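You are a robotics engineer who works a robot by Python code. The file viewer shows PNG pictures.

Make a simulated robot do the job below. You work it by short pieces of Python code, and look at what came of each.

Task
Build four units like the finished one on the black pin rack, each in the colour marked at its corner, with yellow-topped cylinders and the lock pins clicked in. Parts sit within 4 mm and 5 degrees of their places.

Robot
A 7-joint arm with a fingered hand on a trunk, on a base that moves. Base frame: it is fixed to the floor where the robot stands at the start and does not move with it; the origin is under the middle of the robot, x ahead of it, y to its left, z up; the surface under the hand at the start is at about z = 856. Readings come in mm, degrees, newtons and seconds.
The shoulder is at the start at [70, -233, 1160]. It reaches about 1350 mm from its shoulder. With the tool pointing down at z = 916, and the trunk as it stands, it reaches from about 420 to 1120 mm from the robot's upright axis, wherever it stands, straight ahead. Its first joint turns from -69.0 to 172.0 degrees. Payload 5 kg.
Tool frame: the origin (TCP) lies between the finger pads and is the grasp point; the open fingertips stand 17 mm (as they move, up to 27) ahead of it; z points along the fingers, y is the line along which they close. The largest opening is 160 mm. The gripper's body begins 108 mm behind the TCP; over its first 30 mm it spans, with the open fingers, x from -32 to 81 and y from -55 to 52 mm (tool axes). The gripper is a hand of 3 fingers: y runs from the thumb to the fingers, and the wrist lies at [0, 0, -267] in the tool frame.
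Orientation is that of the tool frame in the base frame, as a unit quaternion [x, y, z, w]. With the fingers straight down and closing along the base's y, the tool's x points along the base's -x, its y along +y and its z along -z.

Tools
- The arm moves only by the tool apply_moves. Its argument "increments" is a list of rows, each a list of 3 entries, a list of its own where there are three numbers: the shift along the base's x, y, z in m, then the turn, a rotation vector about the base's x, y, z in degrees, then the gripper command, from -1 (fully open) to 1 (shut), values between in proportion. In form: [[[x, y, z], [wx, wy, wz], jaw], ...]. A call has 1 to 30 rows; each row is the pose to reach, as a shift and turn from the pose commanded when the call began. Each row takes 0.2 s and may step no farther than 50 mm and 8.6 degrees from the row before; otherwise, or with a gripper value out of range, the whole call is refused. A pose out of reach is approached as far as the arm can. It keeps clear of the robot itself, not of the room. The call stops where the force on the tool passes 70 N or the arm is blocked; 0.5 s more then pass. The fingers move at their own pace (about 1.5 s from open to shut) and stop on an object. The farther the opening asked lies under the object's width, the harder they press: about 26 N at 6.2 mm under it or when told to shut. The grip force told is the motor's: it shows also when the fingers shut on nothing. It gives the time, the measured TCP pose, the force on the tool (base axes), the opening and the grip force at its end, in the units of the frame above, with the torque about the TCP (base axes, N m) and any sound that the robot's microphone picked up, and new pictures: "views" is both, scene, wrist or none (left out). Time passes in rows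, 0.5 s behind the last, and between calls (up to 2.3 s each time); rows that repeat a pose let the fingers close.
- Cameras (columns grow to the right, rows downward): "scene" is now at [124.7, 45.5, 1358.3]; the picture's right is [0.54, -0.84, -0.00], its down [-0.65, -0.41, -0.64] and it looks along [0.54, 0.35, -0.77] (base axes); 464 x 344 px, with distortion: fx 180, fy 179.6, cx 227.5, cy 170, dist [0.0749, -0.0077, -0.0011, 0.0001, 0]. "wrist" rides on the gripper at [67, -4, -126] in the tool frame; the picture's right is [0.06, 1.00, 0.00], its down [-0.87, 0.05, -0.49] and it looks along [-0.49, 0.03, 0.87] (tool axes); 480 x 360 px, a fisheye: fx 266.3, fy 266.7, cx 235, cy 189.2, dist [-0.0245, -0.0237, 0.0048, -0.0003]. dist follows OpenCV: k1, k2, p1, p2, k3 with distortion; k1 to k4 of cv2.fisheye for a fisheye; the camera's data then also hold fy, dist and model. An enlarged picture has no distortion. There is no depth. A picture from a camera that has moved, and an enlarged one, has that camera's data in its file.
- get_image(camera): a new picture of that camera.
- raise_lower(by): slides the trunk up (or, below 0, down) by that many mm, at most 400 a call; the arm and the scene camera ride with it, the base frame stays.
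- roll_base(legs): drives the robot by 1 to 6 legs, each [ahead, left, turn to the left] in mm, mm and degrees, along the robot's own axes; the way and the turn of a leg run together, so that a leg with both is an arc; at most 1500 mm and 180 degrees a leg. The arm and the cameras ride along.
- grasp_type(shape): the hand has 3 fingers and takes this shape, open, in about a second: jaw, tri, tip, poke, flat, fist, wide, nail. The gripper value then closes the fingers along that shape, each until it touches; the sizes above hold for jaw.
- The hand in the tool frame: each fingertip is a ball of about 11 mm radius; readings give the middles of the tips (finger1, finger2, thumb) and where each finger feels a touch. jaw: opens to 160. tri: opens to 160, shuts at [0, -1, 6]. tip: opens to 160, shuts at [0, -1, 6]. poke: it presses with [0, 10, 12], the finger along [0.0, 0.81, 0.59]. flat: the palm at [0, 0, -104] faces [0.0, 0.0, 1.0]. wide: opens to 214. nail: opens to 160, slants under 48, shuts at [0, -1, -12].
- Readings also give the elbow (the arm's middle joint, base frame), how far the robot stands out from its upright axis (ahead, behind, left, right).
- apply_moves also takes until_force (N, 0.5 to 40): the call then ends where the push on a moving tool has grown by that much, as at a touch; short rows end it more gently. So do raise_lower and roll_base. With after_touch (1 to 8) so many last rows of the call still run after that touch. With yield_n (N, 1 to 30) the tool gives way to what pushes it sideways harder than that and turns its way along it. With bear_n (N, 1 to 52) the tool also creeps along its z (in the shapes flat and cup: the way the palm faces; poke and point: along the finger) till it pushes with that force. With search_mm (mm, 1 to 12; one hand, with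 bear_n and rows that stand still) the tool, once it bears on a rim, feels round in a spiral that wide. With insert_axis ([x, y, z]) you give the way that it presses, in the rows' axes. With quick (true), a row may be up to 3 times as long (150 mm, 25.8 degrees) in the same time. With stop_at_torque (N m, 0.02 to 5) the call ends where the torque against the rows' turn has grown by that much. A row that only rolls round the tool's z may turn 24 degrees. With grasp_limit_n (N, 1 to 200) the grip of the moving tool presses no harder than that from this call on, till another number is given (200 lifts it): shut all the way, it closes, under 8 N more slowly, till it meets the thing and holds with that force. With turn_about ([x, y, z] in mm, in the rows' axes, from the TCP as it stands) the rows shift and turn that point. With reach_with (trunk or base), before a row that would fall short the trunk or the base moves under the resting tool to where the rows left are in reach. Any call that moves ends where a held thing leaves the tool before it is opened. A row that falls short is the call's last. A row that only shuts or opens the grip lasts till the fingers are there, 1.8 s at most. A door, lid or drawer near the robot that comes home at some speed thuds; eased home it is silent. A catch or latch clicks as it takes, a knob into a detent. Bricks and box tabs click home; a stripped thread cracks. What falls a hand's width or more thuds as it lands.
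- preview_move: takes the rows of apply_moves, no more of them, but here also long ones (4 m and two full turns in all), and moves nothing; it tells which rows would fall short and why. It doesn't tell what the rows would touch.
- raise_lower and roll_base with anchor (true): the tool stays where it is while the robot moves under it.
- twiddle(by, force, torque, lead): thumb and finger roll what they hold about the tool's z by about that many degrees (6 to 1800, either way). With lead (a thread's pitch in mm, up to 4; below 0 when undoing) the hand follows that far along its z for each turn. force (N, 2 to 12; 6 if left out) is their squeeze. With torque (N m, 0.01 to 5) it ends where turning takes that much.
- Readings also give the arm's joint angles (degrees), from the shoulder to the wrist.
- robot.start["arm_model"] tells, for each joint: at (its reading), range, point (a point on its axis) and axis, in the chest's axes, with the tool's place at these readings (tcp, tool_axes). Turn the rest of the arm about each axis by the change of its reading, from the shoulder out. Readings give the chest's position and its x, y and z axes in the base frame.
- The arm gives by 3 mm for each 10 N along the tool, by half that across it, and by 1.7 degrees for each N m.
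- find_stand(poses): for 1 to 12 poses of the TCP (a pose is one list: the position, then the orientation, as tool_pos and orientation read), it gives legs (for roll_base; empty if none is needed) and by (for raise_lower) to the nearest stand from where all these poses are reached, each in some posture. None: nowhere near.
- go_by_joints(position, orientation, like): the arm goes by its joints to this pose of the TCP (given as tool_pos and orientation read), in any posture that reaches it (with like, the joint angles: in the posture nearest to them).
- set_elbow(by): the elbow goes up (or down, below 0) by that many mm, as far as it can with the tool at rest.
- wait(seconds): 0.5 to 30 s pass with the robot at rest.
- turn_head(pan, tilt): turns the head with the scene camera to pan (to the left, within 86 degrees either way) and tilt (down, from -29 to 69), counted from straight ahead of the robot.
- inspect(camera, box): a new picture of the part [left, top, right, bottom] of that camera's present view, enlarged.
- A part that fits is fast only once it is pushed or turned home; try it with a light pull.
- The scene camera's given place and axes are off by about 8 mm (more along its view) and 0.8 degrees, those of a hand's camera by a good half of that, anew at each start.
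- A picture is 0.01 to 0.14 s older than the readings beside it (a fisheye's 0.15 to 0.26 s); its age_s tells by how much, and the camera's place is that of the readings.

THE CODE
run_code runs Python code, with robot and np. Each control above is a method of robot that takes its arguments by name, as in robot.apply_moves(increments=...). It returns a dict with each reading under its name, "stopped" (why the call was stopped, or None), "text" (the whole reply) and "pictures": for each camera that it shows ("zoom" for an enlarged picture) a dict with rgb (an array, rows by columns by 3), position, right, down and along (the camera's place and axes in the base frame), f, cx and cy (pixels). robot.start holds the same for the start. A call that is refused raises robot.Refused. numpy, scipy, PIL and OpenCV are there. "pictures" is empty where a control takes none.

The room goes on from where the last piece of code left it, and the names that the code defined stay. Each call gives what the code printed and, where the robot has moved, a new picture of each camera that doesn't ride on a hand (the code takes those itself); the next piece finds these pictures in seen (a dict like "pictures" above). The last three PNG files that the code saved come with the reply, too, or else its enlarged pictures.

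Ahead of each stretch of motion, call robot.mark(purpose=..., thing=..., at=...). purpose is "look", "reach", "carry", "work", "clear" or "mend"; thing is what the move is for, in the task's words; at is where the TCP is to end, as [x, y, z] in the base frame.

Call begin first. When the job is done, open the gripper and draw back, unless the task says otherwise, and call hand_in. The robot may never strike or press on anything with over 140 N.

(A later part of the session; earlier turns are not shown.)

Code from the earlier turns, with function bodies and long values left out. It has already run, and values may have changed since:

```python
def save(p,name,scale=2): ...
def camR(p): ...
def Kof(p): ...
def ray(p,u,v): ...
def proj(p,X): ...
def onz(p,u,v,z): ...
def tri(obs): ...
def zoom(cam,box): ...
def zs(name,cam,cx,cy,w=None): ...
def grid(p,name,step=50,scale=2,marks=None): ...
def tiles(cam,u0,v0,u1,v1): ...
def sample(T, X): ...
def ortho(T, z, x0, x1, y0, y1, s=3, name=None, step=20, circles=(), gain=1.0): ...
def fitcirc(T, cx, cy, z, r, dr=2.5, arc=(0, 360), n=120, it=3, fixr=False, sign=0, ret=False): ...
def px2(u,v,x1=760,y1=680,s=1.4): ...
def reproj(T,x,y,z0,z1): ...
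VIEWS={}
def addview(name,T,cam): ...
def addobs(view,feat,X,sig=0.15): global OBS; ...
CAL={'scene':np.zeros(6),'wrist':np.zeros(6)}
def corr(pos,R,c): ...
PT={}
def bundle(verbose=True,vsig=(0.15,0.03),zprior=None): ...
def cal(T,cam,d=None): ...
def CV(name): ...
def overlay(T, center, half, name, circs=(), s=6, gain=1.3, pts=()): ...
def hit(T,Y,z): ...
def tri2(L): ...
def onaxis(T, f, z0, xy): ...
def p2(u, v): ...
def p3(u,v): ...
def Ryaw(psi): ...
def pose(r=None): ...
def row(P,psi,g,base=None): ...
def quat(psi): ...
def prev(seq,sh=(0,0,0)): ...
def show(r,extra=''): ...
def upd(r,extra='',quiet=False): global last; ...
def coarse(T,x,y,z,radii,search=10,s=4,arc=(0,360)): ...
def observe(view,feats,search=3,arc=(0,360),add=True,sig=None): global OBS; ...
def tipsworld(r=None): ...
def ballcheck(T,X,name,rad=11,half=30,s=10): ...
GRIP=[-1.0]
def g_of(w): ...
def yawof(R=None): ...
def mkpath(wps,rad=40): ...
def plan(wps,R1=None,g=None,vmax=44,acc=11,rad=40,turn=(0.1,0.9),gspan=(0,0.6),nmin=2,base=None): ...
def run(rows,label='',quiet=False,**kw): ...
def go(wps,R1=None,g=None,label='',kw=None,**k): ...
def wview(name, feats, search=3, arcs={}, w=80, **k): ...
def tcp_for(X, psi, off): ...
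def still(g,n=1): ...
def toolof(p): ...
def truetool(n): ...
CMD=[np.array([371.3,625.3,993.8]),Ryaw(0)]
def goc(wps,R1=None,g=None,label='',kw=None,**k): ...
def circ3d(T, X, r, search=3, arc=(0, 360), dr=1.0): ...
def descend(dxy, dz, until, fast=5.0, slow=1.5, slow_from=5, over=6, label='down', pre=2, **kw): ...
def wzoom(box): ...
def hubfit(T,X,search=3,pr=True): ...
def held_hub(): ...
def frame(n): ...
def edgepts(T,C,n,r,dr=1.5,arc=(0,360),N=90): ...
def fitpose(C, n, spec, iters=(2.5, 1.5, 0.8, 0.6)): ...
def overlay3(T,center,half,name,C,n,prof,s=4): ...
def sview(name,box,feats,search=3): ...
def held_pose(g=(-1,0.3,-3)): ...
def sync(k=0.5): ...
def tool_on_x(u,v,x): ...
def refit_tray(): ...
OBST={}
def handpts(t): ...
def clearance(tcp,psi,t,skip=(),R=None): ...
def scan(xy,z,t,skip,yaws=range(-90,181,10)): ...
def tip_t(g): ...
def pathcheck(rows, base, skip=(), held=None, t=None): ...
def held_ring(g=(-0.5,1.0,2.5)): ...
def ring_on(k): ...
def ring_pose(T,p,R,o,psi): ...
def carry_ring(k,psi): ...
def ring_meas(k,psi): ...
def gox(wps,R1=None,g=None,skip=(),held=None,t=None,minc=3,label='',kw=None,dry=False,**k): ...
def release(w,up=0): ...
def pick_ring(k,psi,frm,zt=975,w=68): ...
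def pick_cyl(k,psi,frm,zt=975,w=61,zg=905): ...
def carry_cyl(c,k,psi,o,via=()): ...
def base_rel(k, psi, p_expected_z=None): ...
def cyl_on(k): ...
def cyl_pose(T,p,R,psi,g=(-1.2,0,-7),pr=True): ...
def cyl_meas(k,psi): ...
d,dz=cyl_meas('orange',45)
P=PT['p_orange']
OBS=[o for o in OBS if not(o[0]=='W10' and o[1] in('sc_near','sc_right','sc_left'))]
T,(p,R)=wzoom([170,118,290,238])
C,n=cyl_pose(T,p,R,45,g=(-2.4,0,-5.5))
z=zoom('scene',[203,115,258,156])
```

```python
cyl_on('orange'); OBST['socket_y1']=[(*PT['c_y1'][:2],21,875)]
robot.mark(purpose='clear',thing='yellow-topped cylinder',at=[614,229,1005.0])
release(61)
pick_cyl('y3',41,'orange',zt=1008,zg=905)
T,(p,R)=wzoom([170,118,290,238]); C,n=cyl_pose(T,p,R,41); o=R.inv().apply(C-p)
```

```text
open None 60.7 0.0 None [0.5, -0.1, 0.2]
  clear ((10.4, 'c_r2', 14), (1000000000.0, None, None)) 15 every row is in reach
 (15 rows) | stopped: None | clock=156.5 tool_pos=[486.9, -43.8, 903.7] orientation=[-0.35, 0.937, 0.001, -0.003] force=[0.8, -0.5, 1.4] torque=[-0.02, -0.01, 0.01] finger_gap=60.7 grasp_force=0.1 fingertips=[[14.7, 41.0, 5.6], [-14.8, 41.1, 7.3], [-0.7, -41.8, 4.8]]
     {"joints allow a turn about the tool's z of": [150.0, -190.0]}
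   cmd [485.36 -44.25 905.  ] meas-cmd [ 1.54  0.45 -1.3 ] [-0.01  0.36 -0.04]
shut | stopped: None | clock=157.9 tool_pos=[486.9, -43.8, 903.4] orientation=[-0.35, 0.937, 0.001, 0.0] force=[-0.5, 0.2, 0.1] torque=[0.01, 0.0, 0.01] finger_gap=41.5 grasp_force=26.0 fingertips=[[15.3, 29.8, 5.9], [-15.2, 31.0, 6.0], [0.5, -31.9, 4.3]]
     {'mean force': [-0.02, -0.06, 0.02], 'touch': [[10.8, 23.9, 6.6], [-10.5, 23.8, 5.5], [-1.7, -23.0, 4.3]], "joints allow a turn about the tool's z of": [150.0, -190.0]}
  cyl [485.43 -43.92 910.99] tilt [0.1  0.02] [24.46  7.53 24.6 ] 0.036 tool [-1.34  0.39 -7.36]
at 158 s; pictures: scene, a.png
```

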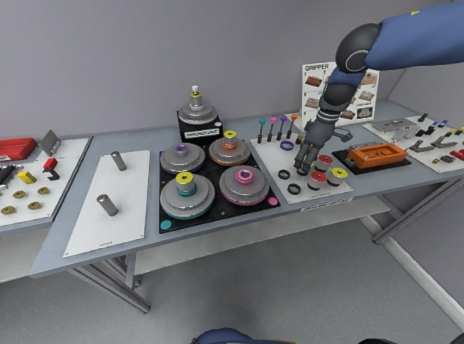

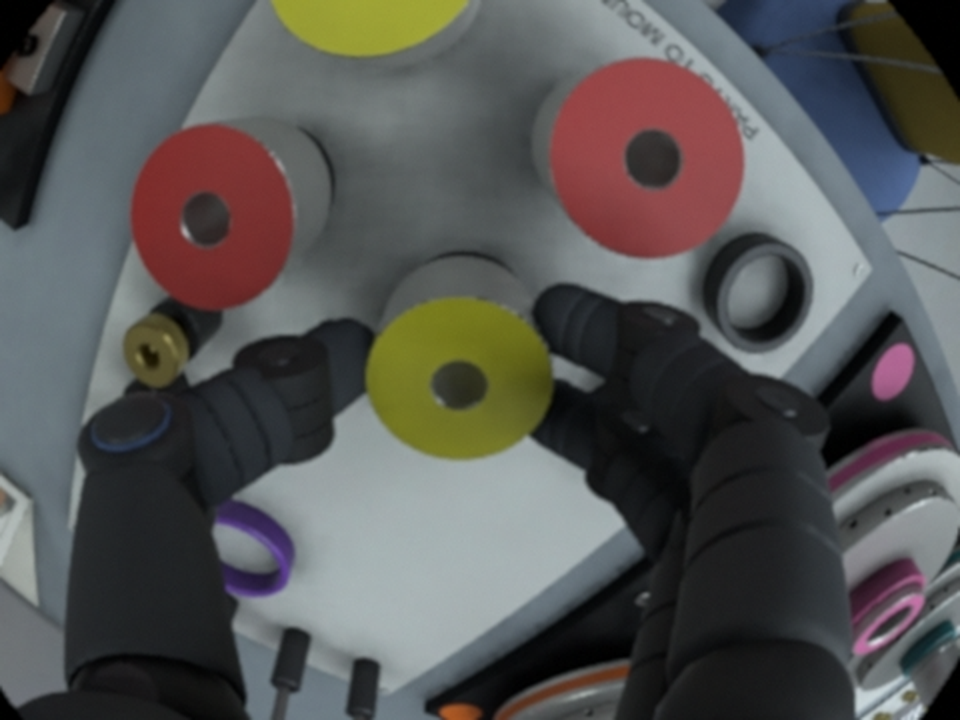

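```python
def cyl_meas(k,psi):
    T,(p,R)=wzoom([170,118,290,238]); C,n=cyl_pose(T,p,R,psi); B=C-53*n
    Tw,_=wzoom([120,25,345,250]); Th,_=wzoom([180,90,280,190]); P=PT['p_'+k]
    x,y=coarse(Tw,P[0],P[1],895,[85.3],4,arc=(psi+95,psi+265),s=2)
    f=fitcirc(Tw,x,y,895,85.3,dr=1.5,arc=(psi+95,psi+265)); c=Tw[0]['position']; Y=c+(np.array([f[0],f[1],895])-c)*85.3/f[2]
    h=fitcirc(Th,Y[0],Y[1],Y[2]+40.6,23.3,dr=0.8,arc=(psi+105,psi+255),fixr=True)
    dv=Y[:2]-B[:2]; dr=P[:2]-(CMD[0]+B-p)[:2]
    print('  rim',f,Y,'hub',h,'spigot',B,'d rim',dv,'d hub',h[:2]-B[:2],'by readings',dr)
    return 0.4*dv+0.4*(h[:2]-B[:2])+0.2*dr,C[2]-(Y[2]+76)
carry_cyl('y3','pink',41,o+[0,0.4,0])
d,dz=cyl_meas('pink',41); print(d,dz)
```

```text
clear ((12.3, 'c_r1', 0), (8.7, 'unit_pink', 12)) 13 every row is in reach
 (13 rows) | stopped: None | clock=160.8 tool_pos=[422.6, 201.2, 991.1] orientation=[-0.35, 0.937, 0.0, 0.0] force=[-0.1, -0.3, -1.7] torque=[-0.08, 0.02, -0.03] finger_gap=41.4 grasp_force=26.1 fingertips=[[15.3, 29.8, 5.9], [-15.2, 31.0, 6.0], [0.1, -30.9, 4.6]]
     {'touch': [[11.9, 24.7, 6.1], [-11.3, 23.9, 6.0], [-0.4, -23.2, 3.9]], "joints allow a turn about the tool's z of": [120.0, -220.0]}
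   cmd [422.36 201.86 990.64] meas-cmd [ 0.24 -0.66  0.46] [ 0.    0.   -0.04]
  cyl [422.34 201.42 997.04] tilt [-0.03  0.46] [24.45  7.47 24.6 ] 0.014 tool [-1.49  0.62 -7.63]
  rim [423.68 201.97  84.91   0.09] [423.92 202.19 893.99] hub [423.89 202.41  23.3    0.05] spigot [422.37 201.   944.04] d rim [1.55 1.19] d hub [1.52 1.41] by readings [-0.41  0.73]
[1.15 1.19] 27.050681780117657
at 161 s; pictures: scene, a.png
```

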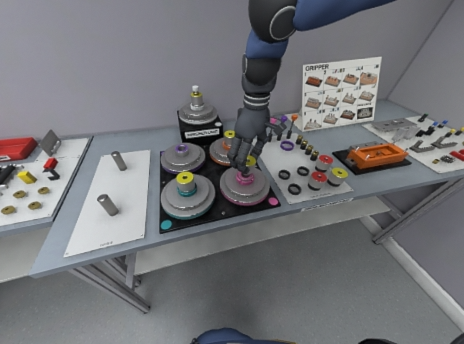

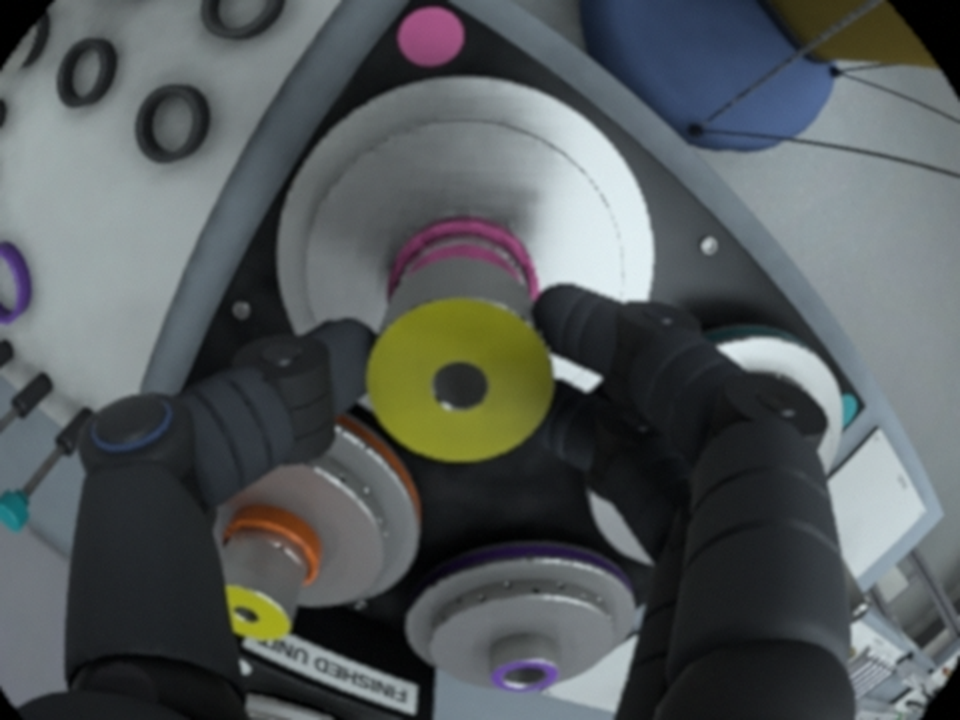

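```python
r=descend(d,dz,8,over=3,slow_from=4); sync()
T,(p,R)=wzoom([170,118,290,238]); C,n=cyl_pose(T,p,R,41)
z=zoom('scene',[215,145,270,186]); save(z,'a.png')
```

```text
down | stopped: stopped in row 9: the force on the tool changed by as much as was asked; the commanded pose now lies on the row's line, as far along as the tool got | clock=163.3 tool_pos=[422.4, 202.5, 964.0] orientation=[-0.35, 0.937, 0.001, 0.0] force=[0.2, -1.3, -0.9] torque=[0.02, 0.03, -0.01] finger_gap=41.4 grasp_force=25.6 fingertips=[[15.3, 29.8, 5.9], [-15.2, 31.0, 6.0], [0.1, -30.9, 4.6]]
     {'touch': [[10.2, 24.4, 5.7], [-11.1, 24.1, 6.4], [-0.9, -22.8, 4.8]], "joints allow a turn about the tool's z of": [120.0, -220.0], 'stopped in row 9': "the force on the tool changed by as much as was asked; the commanded pose now lies on the row's line, as far along as the tool got"}
  cyl [422.43 203.34 969.82] tilt [0.31 0.09] [24.46  7.5  24.6 ] 0.07 tool [-1.61  0.58 -7.56]
at 163 s; pictures: scene, a.png
```

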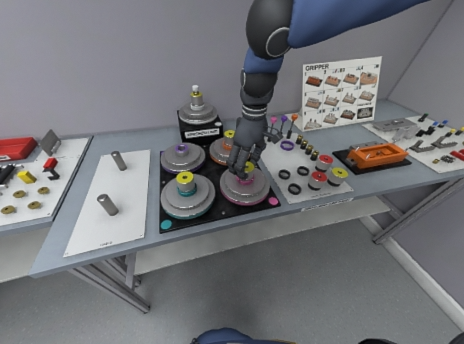

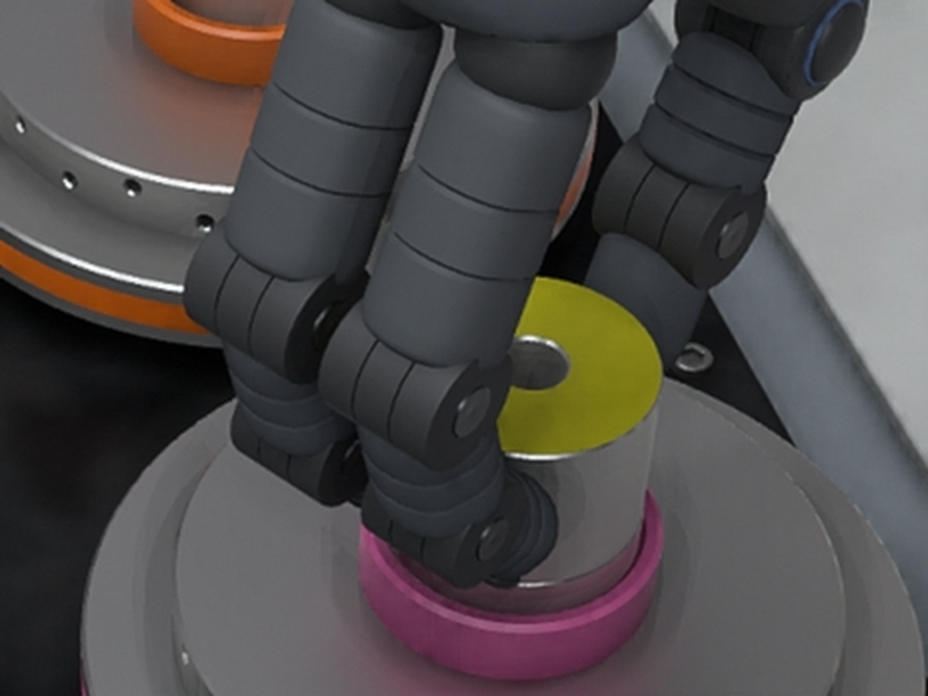

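```python
cyl_on('pink'); OBST['socket_y3']=[(*PT['c_y3'][:2],21,875)]
print({k:PT['bu_'+k] for k in ('b1','b2','b3','b4')})
robot.mark(purpose='clear',thing='yellow-topped cylinder',at=[422,203,1005.0])
release(61)
xy=tcp_for(PT['bu_b4'],10,(-1.5,1.7))
robot.mark(purpose='reach',thing='brass bush',at=[*map(float,xy),899.0])
gox([[CMD[0][0],CMD[0][1],1008],[xy[0]-25,xy[1]-8,1000],[*xy,960],[*xy,925]],10,g_of(33),skip=['unit_pink','bu_b4'],rad=[25,60,15],vmax=42,acc=10,turn=(0.15,0.7),gspan=(0.2,0.6))
w=robot.get_image(camera='wrist')['pictures']['wrist']; save(w,'a.png')
```

```text
{'b1': array([ 557.05, -119.03,  895.17]), 'b2': array([ 596.65, -113.33,  895.16]), 'b3': array([ 636.27, -107.6 ,  895.16]), 'b4': array([ 675.91, -101.93,  895.16])}
  open None 61.1 0.1 None [0.0, -0.8, 0.4]
  clear ((12.8, 'pin_orange', 13), (1000000000.0, None, None)) 16 every row is in reach
 (16 rows) | stopped: None | clock=168.0 tool_pos=[673.5, -104.8, 922.5] orientation=[-0.086, 0.996, 0.003, -0.002] force=[0.7, 0.5, 0.1] torque=[-0.02, 0.01, 0.03] finger_gap=32.1 grasp_force=0.1 fingertips=[[15.0, 26.1, 6.0], [-15.3, 27.0, 6.3], [0.4, -27.9, 4.7]]
     {"joints allow a turn about the tool's z of": [140.0, -200.0]}
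   cmd [ 674.72 -103.87  925.  ] meas-cmd [-1.22 -0.93 -2.5 ] [ 0.32  0.26 -0.13]
at 168 s; pictures: scene, a.png
```

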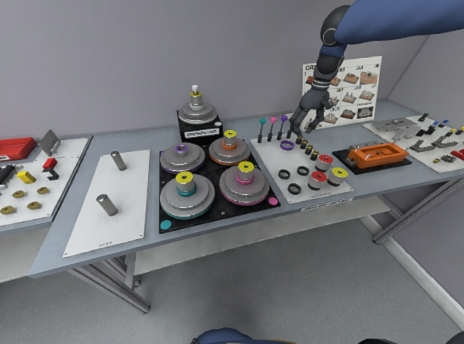

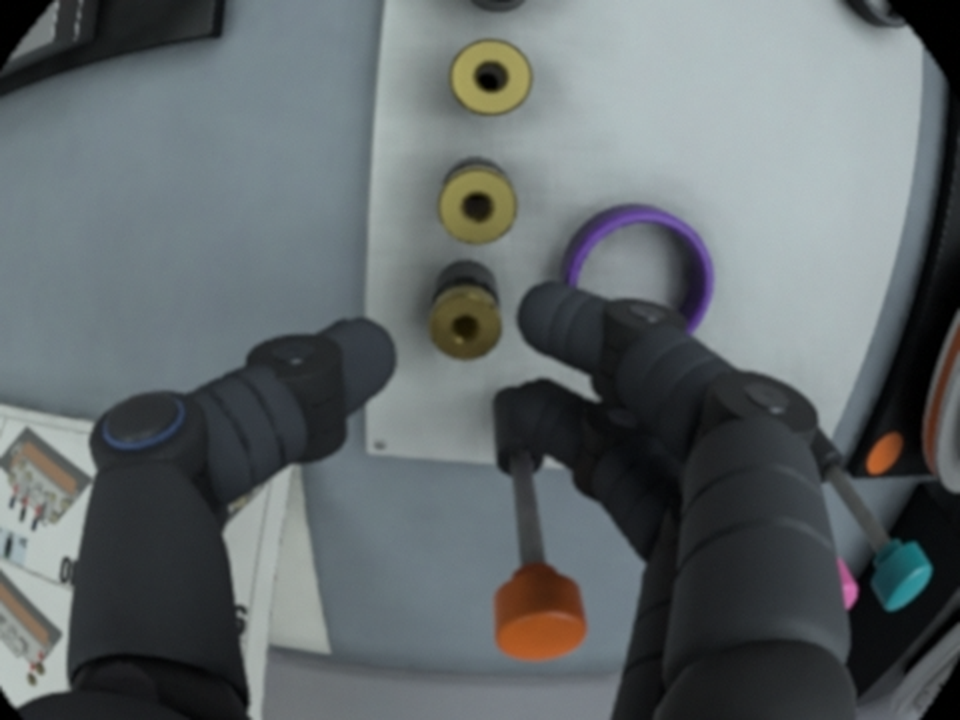

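```python
_=wview('W11',['bu_b4','bu_b3','bu_b2','d_orange'],3)
bundle(verbose=False,vsig=(0.8,0.1)); print(CAL, VIEWS['W11']['d'])
p,R=truetool('W11'); B=PT['bu_b4']; print(p,B,'in tool',R.inv().apply(B-p))
T=CV('W11')
print(fitcirc(T,*B,11.2,dr=0.6),fitcirc(T,*B,12,dr=0.6), fitcirc(T,*PT['bu_b2'],11.2,dr=0.6),fitcirc(T,*PT['bu_b2'],3.9,dr=0.6))
overlay3(T,B-[0,0,10],(22,26),'a.png',B,[0,0,1.],[(0,5.1),(0,11.2),(-1,12),(-9,12),(-17,12.2),(-39,12.2)],s=16)
overlay3(CV('S0'),B-[0,0,15],(22,30),'b.png',B,[0,0,1.],[(0,5.1),(-1,12),(-9,12),(-17,12.2),(-39,12.2)],s=14)
```

```text
W11 bu_b4 off [-1.62 -0.85] r [5.04] rms [0.01] 
W11 bu_b3 off [-0.64 -0.74] r [5.05] rms [0.0] 
W11 bu_b2 off [ 0.31 -0.64] r [5.04] rms [0.0] 
W11 d_orange off [ 1.33 -3.96] r [15.57] rms [0.38] 
{'scene': array([ 3.52, -0.69,  6.6 ,  0.  , -0.84,  0.61]), 'wrist': array([ 5.51, -1.66, -2.16, -0.18,  0.27,  0.24])} [ 0.61  1.13 -1.93 -0.03 -0.05  0.41]
[ 674.32 -103.68  923.62] [ 674.85 -101.87  895.42] in tool [-1.    1.52 28.21]
[ 674.76 -101.52   11.11    0.09] [ 674.09 -101.85   11.77    0.01] [ 595.71 -113.6    11.26    0.11] [ 596.23 -113.67    4.05    0.04]
at 168 s; pictures: a.png, b.png
```

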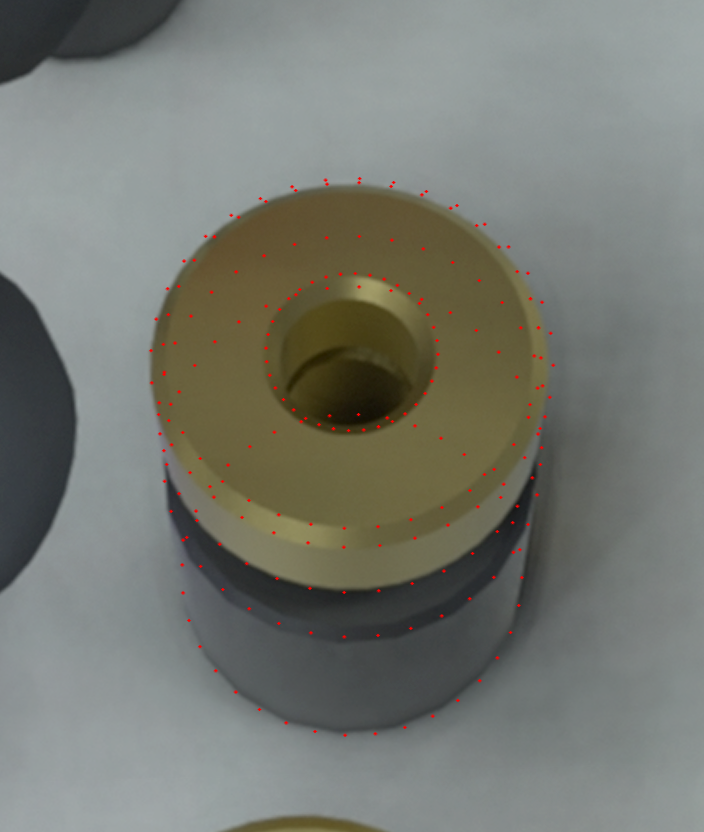

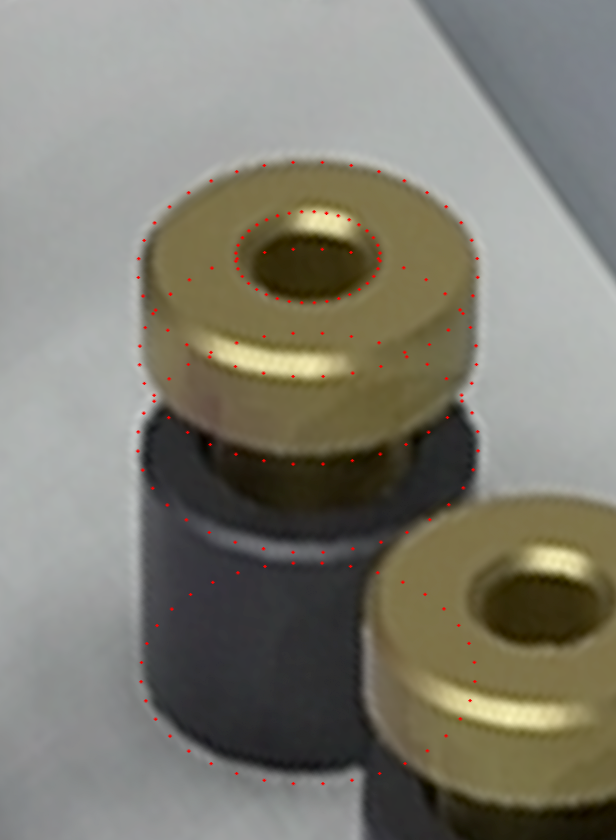

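```python
OBS=[o for o in OBS if not(o[0]=='W11' and o[1]=='d_orange')]
bundle(verbose=False,vsig=(0.8,0.1)); print(CAL, VIEWS['W11']['d'])
p,R=truetool('W11'); B=PT['bu_b4']; o=R.inv().apply(B-p); print(p,B,'in tool',o)
CMD[0]=0.5*(CMD[0]+p)
dlt=R.apply(o-np.array([-1.5,1.7,2.3])); print(dlt)
goc([CMD[0]+dlt],acc=6); 
r=run(still(1.0),'shut',grasp_limit_n=14); sync(0.4)
w=robot.get_image(camera='wrist')['pictures']['wrist']; save(w,'a.png')
def bush_top(T,p,R,g=(-1.5,1.7,2.3),pr=True):
    X=p+R.apply(g); X[:2]=coarse(T,X[0],X[1],X[2],[5.05],3,s=6)
    f=fitcirc(T,*X,5.05,dr=0.6); f2=fitcirc(T,f[0],f[1],X[2],11.1,dr=0.5)
    if pr: print('  bush',f,f2,'tool',R.inv().apply([f[0],f[1],X[2]]-p))
    return np.array([f[0],f[1],X[2]])
T,(p,R)=wzoom([192,135,272,215]); X=bush_top(T,p,R)
overlay3(T,X-[0,0,6],(22,22),'b.png',X,[0,0,1.],[(0,5.1),(0,11.1),(-8.7,11.9)],s=16)
```

```text
{'scene': array([ 3.41, -0.81,  6.94,  0.  , -0.84,  0.61]), 'wrist': array([ 5.43, -1.5 , -1.96, -0.18,  0.27,  0.22])} [ 0.23  1.31 -2.25  0.04 -0.01 -0.  ]
[ 674.56 -104.11  924.05] [ 675.58 -102.03  894.99] in tool [-1.51  1.61 29.07]
[ -0.15   0.13 -26.77]
 (5 rows) | stopped: None | clock=169.4 tool_pos=[673.3, -104.6, 897.4] orientation=[-0.086, 0.996, 0.003, -0.002] force=[0.1, 1.1, 0.7] torque=[-0.01, -0.03, -0.03] finger_gap=32.1 grasp_force=0.1 fingertips=[[15.0, 26.1, 6.0], [-15.3, 27.0, 6.3], [0.4, -27.9, 4.7]]
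     {"joints allow a turn about the tool's z of": [140.0, -200.0]}
   cmd [ 674.25 -104.05  897.26] meas-cmd [-0.95 -0.55  0.14] [ 0.32  0.26 -0.13]
shut | stopped: None | clock=170.7 tool_pos=[673.5, -104.4, 897.1] orientation=[-0.086, 0.996, 0.002, 0.0] force=[-0.1, 0.7, 0.0] torque=[0.0, 0.0, 0.01] finger_gap=15.1 grasp_force=0.0 fingertips=[[15.6, 12.8, 6.4], [-14.7, 19.6, 5.7], [0.6, -21.3, 5.5]]
     {'mean force': [0.03, -0.04, 0.36], 'touch': [[6.1, 10.0, 7.1], None, [-2.5, -10.3, 5.1]], "joints allow a turn about the tool's z of": [140.0, -200.0]}
  bush [ 676.49 -101.11    5.18    0.02] [ 676.53 -101.11   11.09    0.08] tool [-3.21  1.62  2.29]
at 171 s; pictures: scene, a.png, b.png
```

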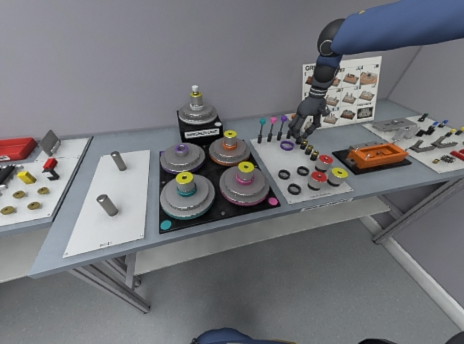

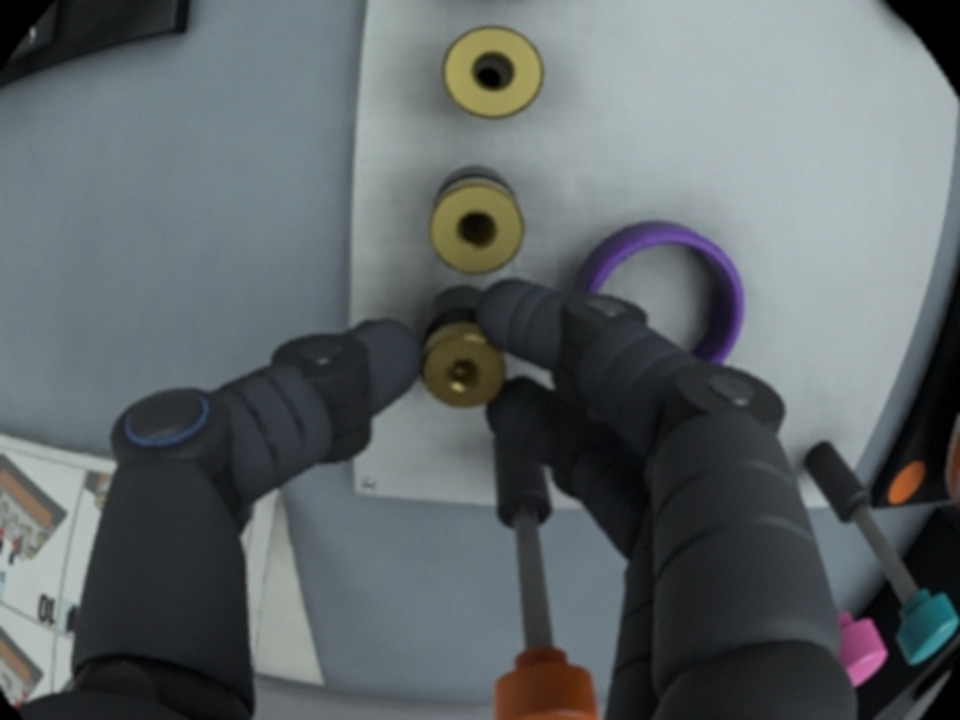

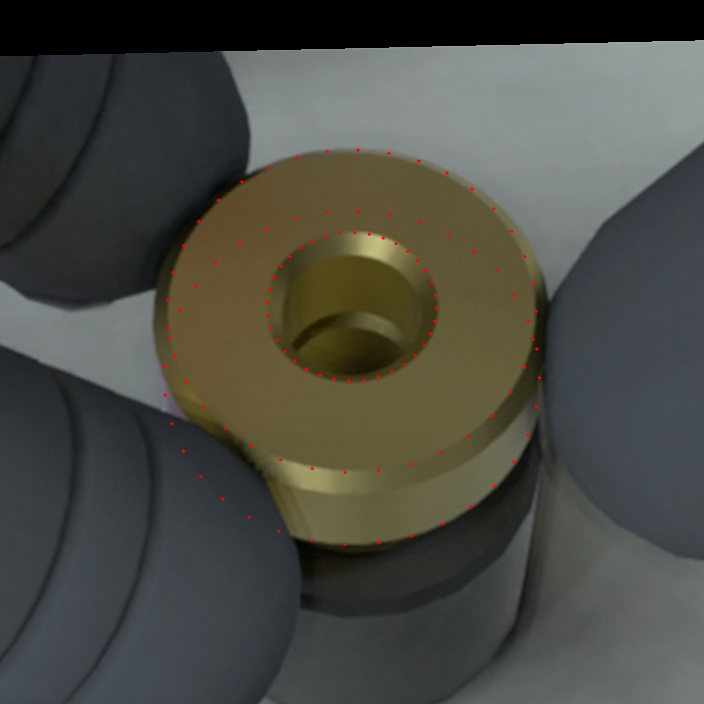

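```python
r=upd(robot.wait(seconds=0.5))
T,(p,R)=wzoom([192,135,272,215]); X=bush_top(T,p,R)
overlay3(T,X-[0,0,6],(22,22),'b.png',X,[0,0,1.],[(0,5.1),(0,11.1),(-8.7,11.9)],s=16)
```

```text
| stopped: None | clock=171.2 tool_pos=[673.3, -104.4, 897.0] orientation=[-0.086, 0.996, 0.003, -0.001] force=[-1.4, 0.4, -0.5] torque=[-0.02, 0.01, 0.01] finger_gap=13.4 grasp_force=8.7 fingertips=[[15.0, 8.4, 6.4], [-15.0, 19.0, 6.3], [-0.1, -19.0, 3.8]]
     {'mean force': [-0.5, 0.23, 0.24], 'touch': [[7.8, 6.1, 6.8], [-12.1, 11.2, 6.3], [-4.0, -9.1, 4.4]]}
  bush [ 671.47 -102.94    4.85    0.07] [ 671.44 -102.54   10.61    0.32] tool [1.82 0.64 2.3 ]
at 171 s; pictures: scene, b.png
```

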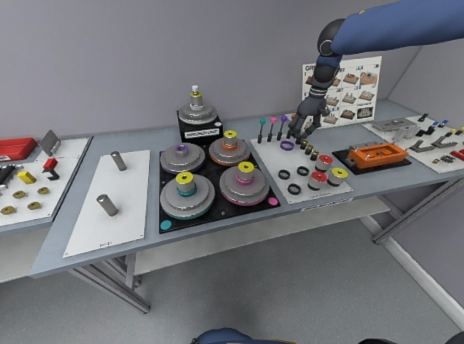

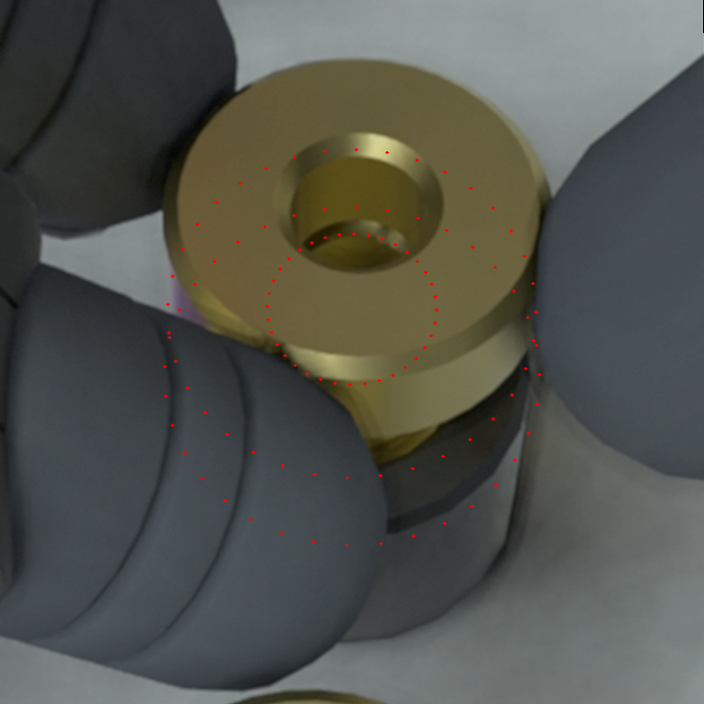

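```python
print([ (t,clearance(CMD[0],10,t,['bu_b4'])) for t in (30,50,70,91)])
robot.mark(purpose='mend',thing='brass bush',at=list(map(float,CMD[0])))
r=upd(robot.grasp_type(shape='tri')); GRIP[0]=-1.0
r=run(still(g_of(38)),'narrow')
w=robot.get_image(camera='wrist')['pictures']['wrist']; save(w,'a.png')
T,(p,R)=wzoom([192,135,272,215]); X=bush_top(T,p,R)
overlay3(T,X-[0,0,6],(22,22),'b.png',X,[0,0,1.],[(0,5.1),(0,11.1),(-8.7,11.9)],s=16)
```

```text
[(30, (np.float64(9.550955081731615), 'ring_purple')), (50, (np.float64(7.8950496549419995), 'ring_purple')), (70, (np.float64(7.8950496549419995), 'ring_purple')), (91, (np.float64(7.8950496549419995), 'ring_purple'))]
 | stopped: None | clock=172.1 tool_pos=[673.5, -104.3, 897.2] orientation=[-0.086, 0.996, 0.003, -0.001] force=[0.1, 0.1, -0.1] torque=[0.0, -0.05, 0.0] finger_gap=150.3 grasp_force=0.1 fingertips=[[14.5, 87.0, 8.3], [-15.3, 84.0, 7.6], [0.3, -88.4, 6.2]]
narrow | stopped: None | clock=174.8 tool_pos=[673.5, -104.3, 897.2] orientation=[-0.086, 0.996, 0.003, -0.001] force=[-1.0, 0.3, 1.1] torque=[0.02, -0.01, 0.05] finger_gap=39.9 grasp_force=0.0 fingertips=[[14.7, 29.1, 6.2], [-15.6, 27.7, 6.2], [0.1, -32.1, 3.5]]
     {'mean force': [-0.11, -0.1, 0.09], "joints allow a turn about the tool's z of": [140.0, -200.0]}
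  bush [ 675.14 -101.8     5.22    0.02] [ 675.26 -101.65   11.26    0.09] tool [-1.72  1.09  2.29]
at 175 s; pictures: scene, a.png, b.png
```

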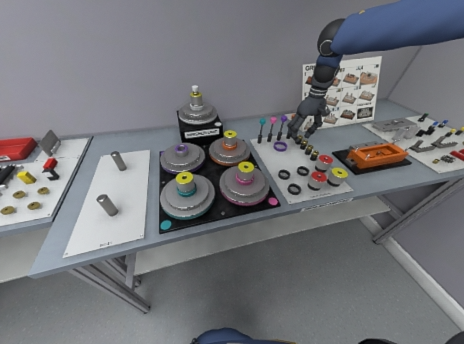

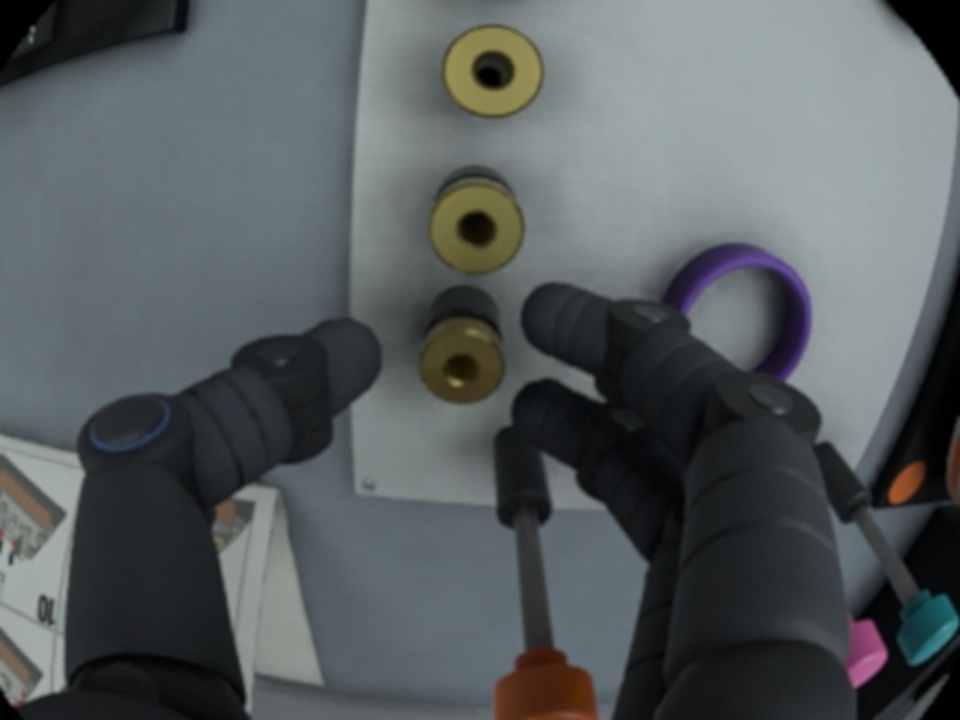

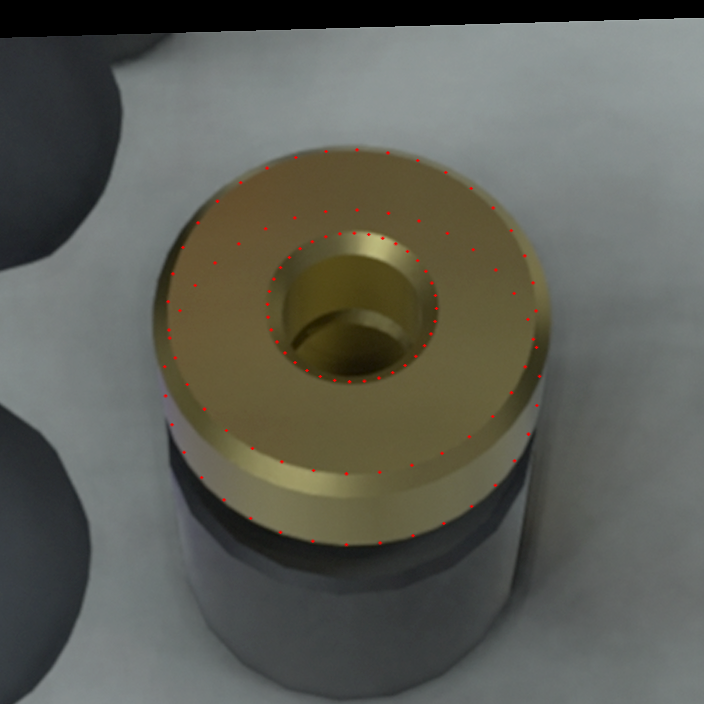

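```python
robot.mark(purpose='reach',thing='brass bush',at=list(map(float,CMD[0])))
r=run(still(g_of(11),2),'close to 11',grasp_limit_n=200)
T,(p,R)=wzoom([192,135,272,215]); X=bush_top(T,p,R)
overlay3(T,X-[0,0,6],(22,22),'b.png',X,[0,0,1.],[(0,5.1),(0,11.1),(-8.7,11.9)],s=16)
```

```text
close to 11 | stopped: None | clock=176.5 tool_pos=[673.8, -104.3, 897.0] orientation=[-0.086, 0.996, 0.003, -0.001] force=[1.2, -1.1, 0.3] torque=[-0.02, -0.02, -0.05] finger_gap=15.5 grasp_force=21.3 fingertips=[[15.0, 15.7, 5.0], [-15.5, 15.0, 5.3], [0.1, -17.1, 3.7]]
     {'mean force': [0.31, 0.05, 0.19], 'touch': [[8.4, 11.1, 5.1], [-9.5, 9.8, 4.6], [1.7, -7.9, 4.2]], "joints allow a turn about the tool's z of": [140.0, -200.0]}
  bush [ 674.88 -100.35    5.27    0.07] [ 675.25 -100.68   11.34    0.26] tool [-1.42  2.6   2.31]
at 177 s; pictures: scene, b.png
```

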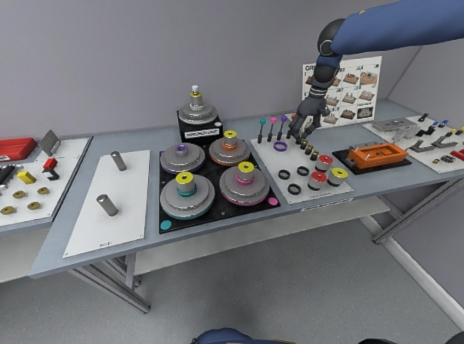

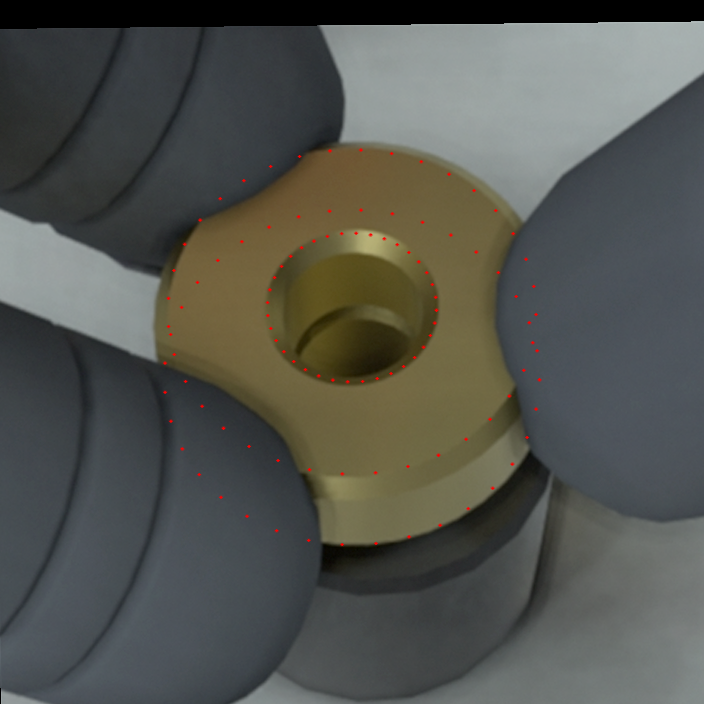

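```python
def carry_bush(b,k,psi,o=(-1.4,2.5)):
    OBST['bu_'+b]=[(*PT['bu_'+b][:2],12.2,879)]
    P=PT['p_'+k]; xy=tcp_for(P,psi,o); zh=971.2+7+41
    robot.mark(purpose='carry',thing='brass bush',at=[*map(float,xy),989.0])
    c=CMD[0].copy(); u=(xy-c[:2])/np.linalg.norm(xy-c[:2])
    gox([[c[0],c[1],975],[c[0]-50,c[1]+40,zh+12],[*xy,zh+12],[*xy,zh]],psi,held=(7,41),t=16,skip=['bu_'+b],rad=[36,45,12],vmax=42,acc=9,turn=(0.25,0.85))
    w=robot.get_image(camera='wrist')['pictures']['wrist']; save(w,'a.png')
OBST['ring_purple']=[(655,-17,32,872)]
carry_bush('b4','teal',10)
T,(p,R)=wzoom([192,120,272,200])
X=p+R.apply([-1.4,2.6,12]); overlay(T,X,(24,24),'b.png',s=18)
z=zoom('scene',[165,152,205,182]); save(z,'c.png')
```

```text
clear ((3.8, 'bu_b3', 0), (6.9, 'unit_teal', 20)) 21 every row is in reach
 (21 rows) | stopped: None | clock=181.1 tool_pos=[394.7, 393.2, 1018.5] orientation=[-0.085, 0.996, 0.003, -0.001] force=[0.0, 0.9, -1.1] torque=[-0.01, 0.03, 0.02] finger_gap=15.2 grasp_force=17.8 fingertips=[[15.0, 15.7, 5.0], [-15.3, 16.3, 6.4], [0.1, -17.1, 3.7]]
     {'touch': [[9.0, 11.3, 5.3], [-11.3, 10.2, 4.3], [1.0, -7.7, 4.6]], "joints allow a turn about the tool's z of": [70.0, -280.0]}
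   cmd [ 394.09  392.87 1019.2 ] meas-cmd [ 0.61  0.33 -0.7 ] [ 0.33  0.14 -0.24]
at 181 s; pictures: scene, a.png, b.png, c.png
```

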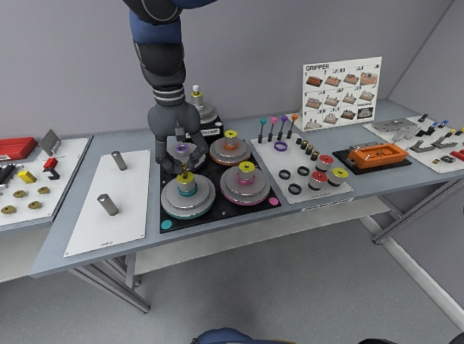

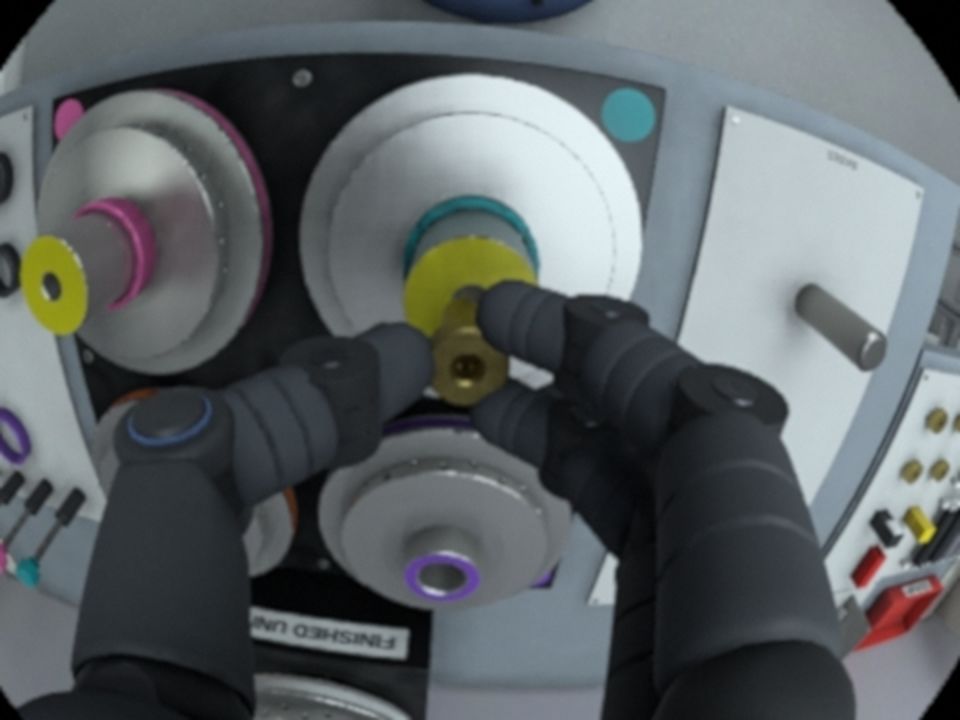

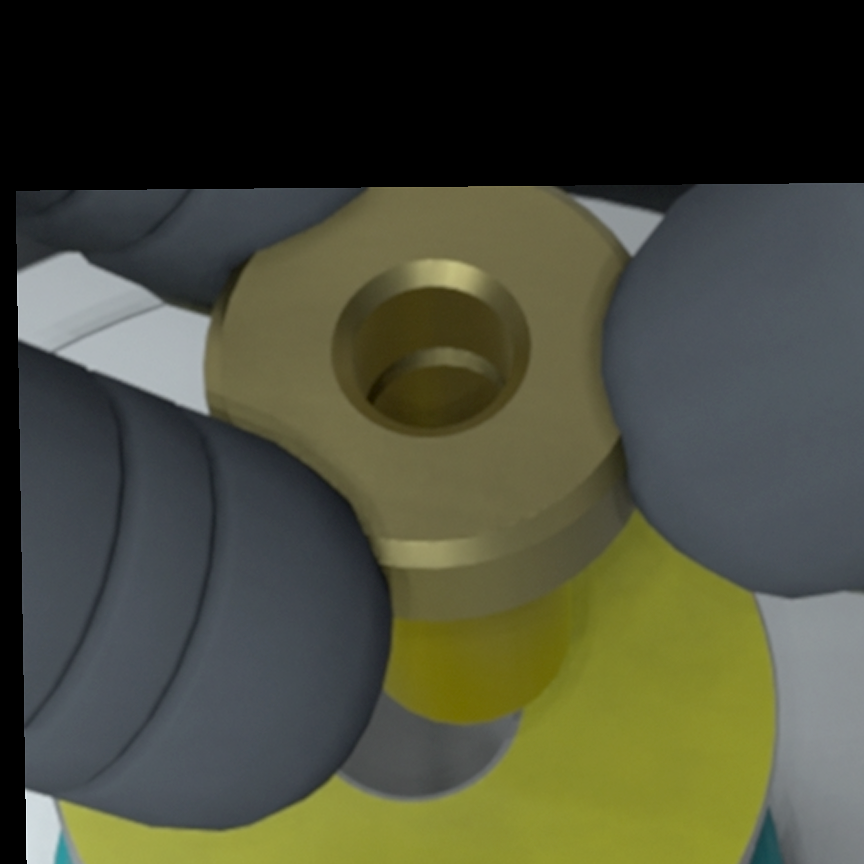

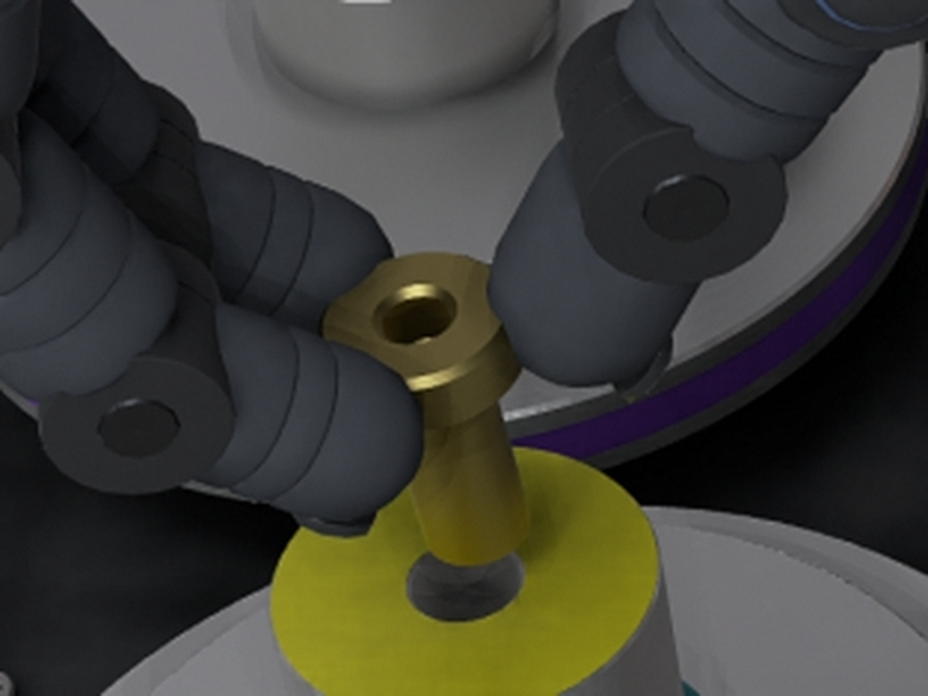

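```python
def shiftT(T,d):
    return [dict(q,position=q['position']+d) for q in T]
def scene_zoom_at(X,w=50):
    s=robot.get_image(camera='scene')['pictures']['scene']; u,v=proj(cal([s],'scene')[0],X)[0]; h=w*0.75
    return cal([zoom('scene',[round(u-w/2),round(v-h/2),round(u+w/2),round(v+h/2)])],'scene')
def azim(T,X):
    d=np.array(X)-T[0]['position']; return np.degrees(np.arctan2(d[1],d[0]))
def cyltop(T,P,z=971.0,arc=(0,360),bore=None):
    x,y=coarse(T,P[0],P[1],z,[24.45],4,arc=arc); f=fitcirc(T,x,y,z,24.45,dr=0.8,arc=arc); c=T[0]['position']
    return np.array([f[0],f[1],z]),f,c+(np.array([f[0],f[1],z])-c)*24.45/f[2]
P=PT['p_teal']; psi=10
Tw,(p,R)=wzoom([192,112,277,207]); Tw2,_=wzoom([185,105,285,205]); Ts=scene_zoom_at([P[0],P[1],990])
Cw,fw,Yw=cyltop(Tw2,P,arc=(psi+130,psi+275)); Cs,fs,Ys=cyltop(Ts,P,arc=(azim(Ts,P)+100,azim(Ts,P)+330))
print('cyl wrist',fw,Yw,'scene',fs,Ys,'tool',p)
Ts2=shiftT(Ts,Yw-Cs)
Xw=bush_top(Tw,p,R,g=(-1.4,2.8,1.2))
x,y=coarse(Ts2,*Xw,[5.15],3,s=6); f=fitcirc(Ts2,x,y,Xw[2],5.15,dr=0.6); print(f)
Cb,e=tri2([(Tw,Xw),(Ts2,[f[0],f[1],Xw[2]])]); print('top',Cb,e,R.inv().apply(Cb-p))
n0=np.array([0,0.065,1.])
overlay3(Tw,Cb-[0,0,12],(22,22),'a.png',Cb,n0,[(0,5.15),(0,11.1),(-8.7,11.9),(-37.5,6.4)],s=16)
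overlay3(Ts2,Cb-[0,0,22],(28,30),'b.png',Cb,n0,[(0,5.15),(0,11.1),(-8.7,11.9),(-37.5,6.4)],s=14)
```

```text
cyl wrist [391.41 396.87  23.97   0.01] [392.72 397.2  967.54] scene [392.89 395.99  24.53   0.02] [391.71 395.75 972.21] tool [ 393.08  393.26 1017.1 ]
  bush [393.51 396.1    5.21   0.06] [393.94 395.83  11.16   0.28] tool [-0.91  2.71  1.2 ]
[390.57 396.03   5.09   0.11]
top [ 396.1   396.91 1010.94] [0.21, 0.21] [-3.61  3.03  6.17]
at 181 s; pictures: a.png, b.png
```

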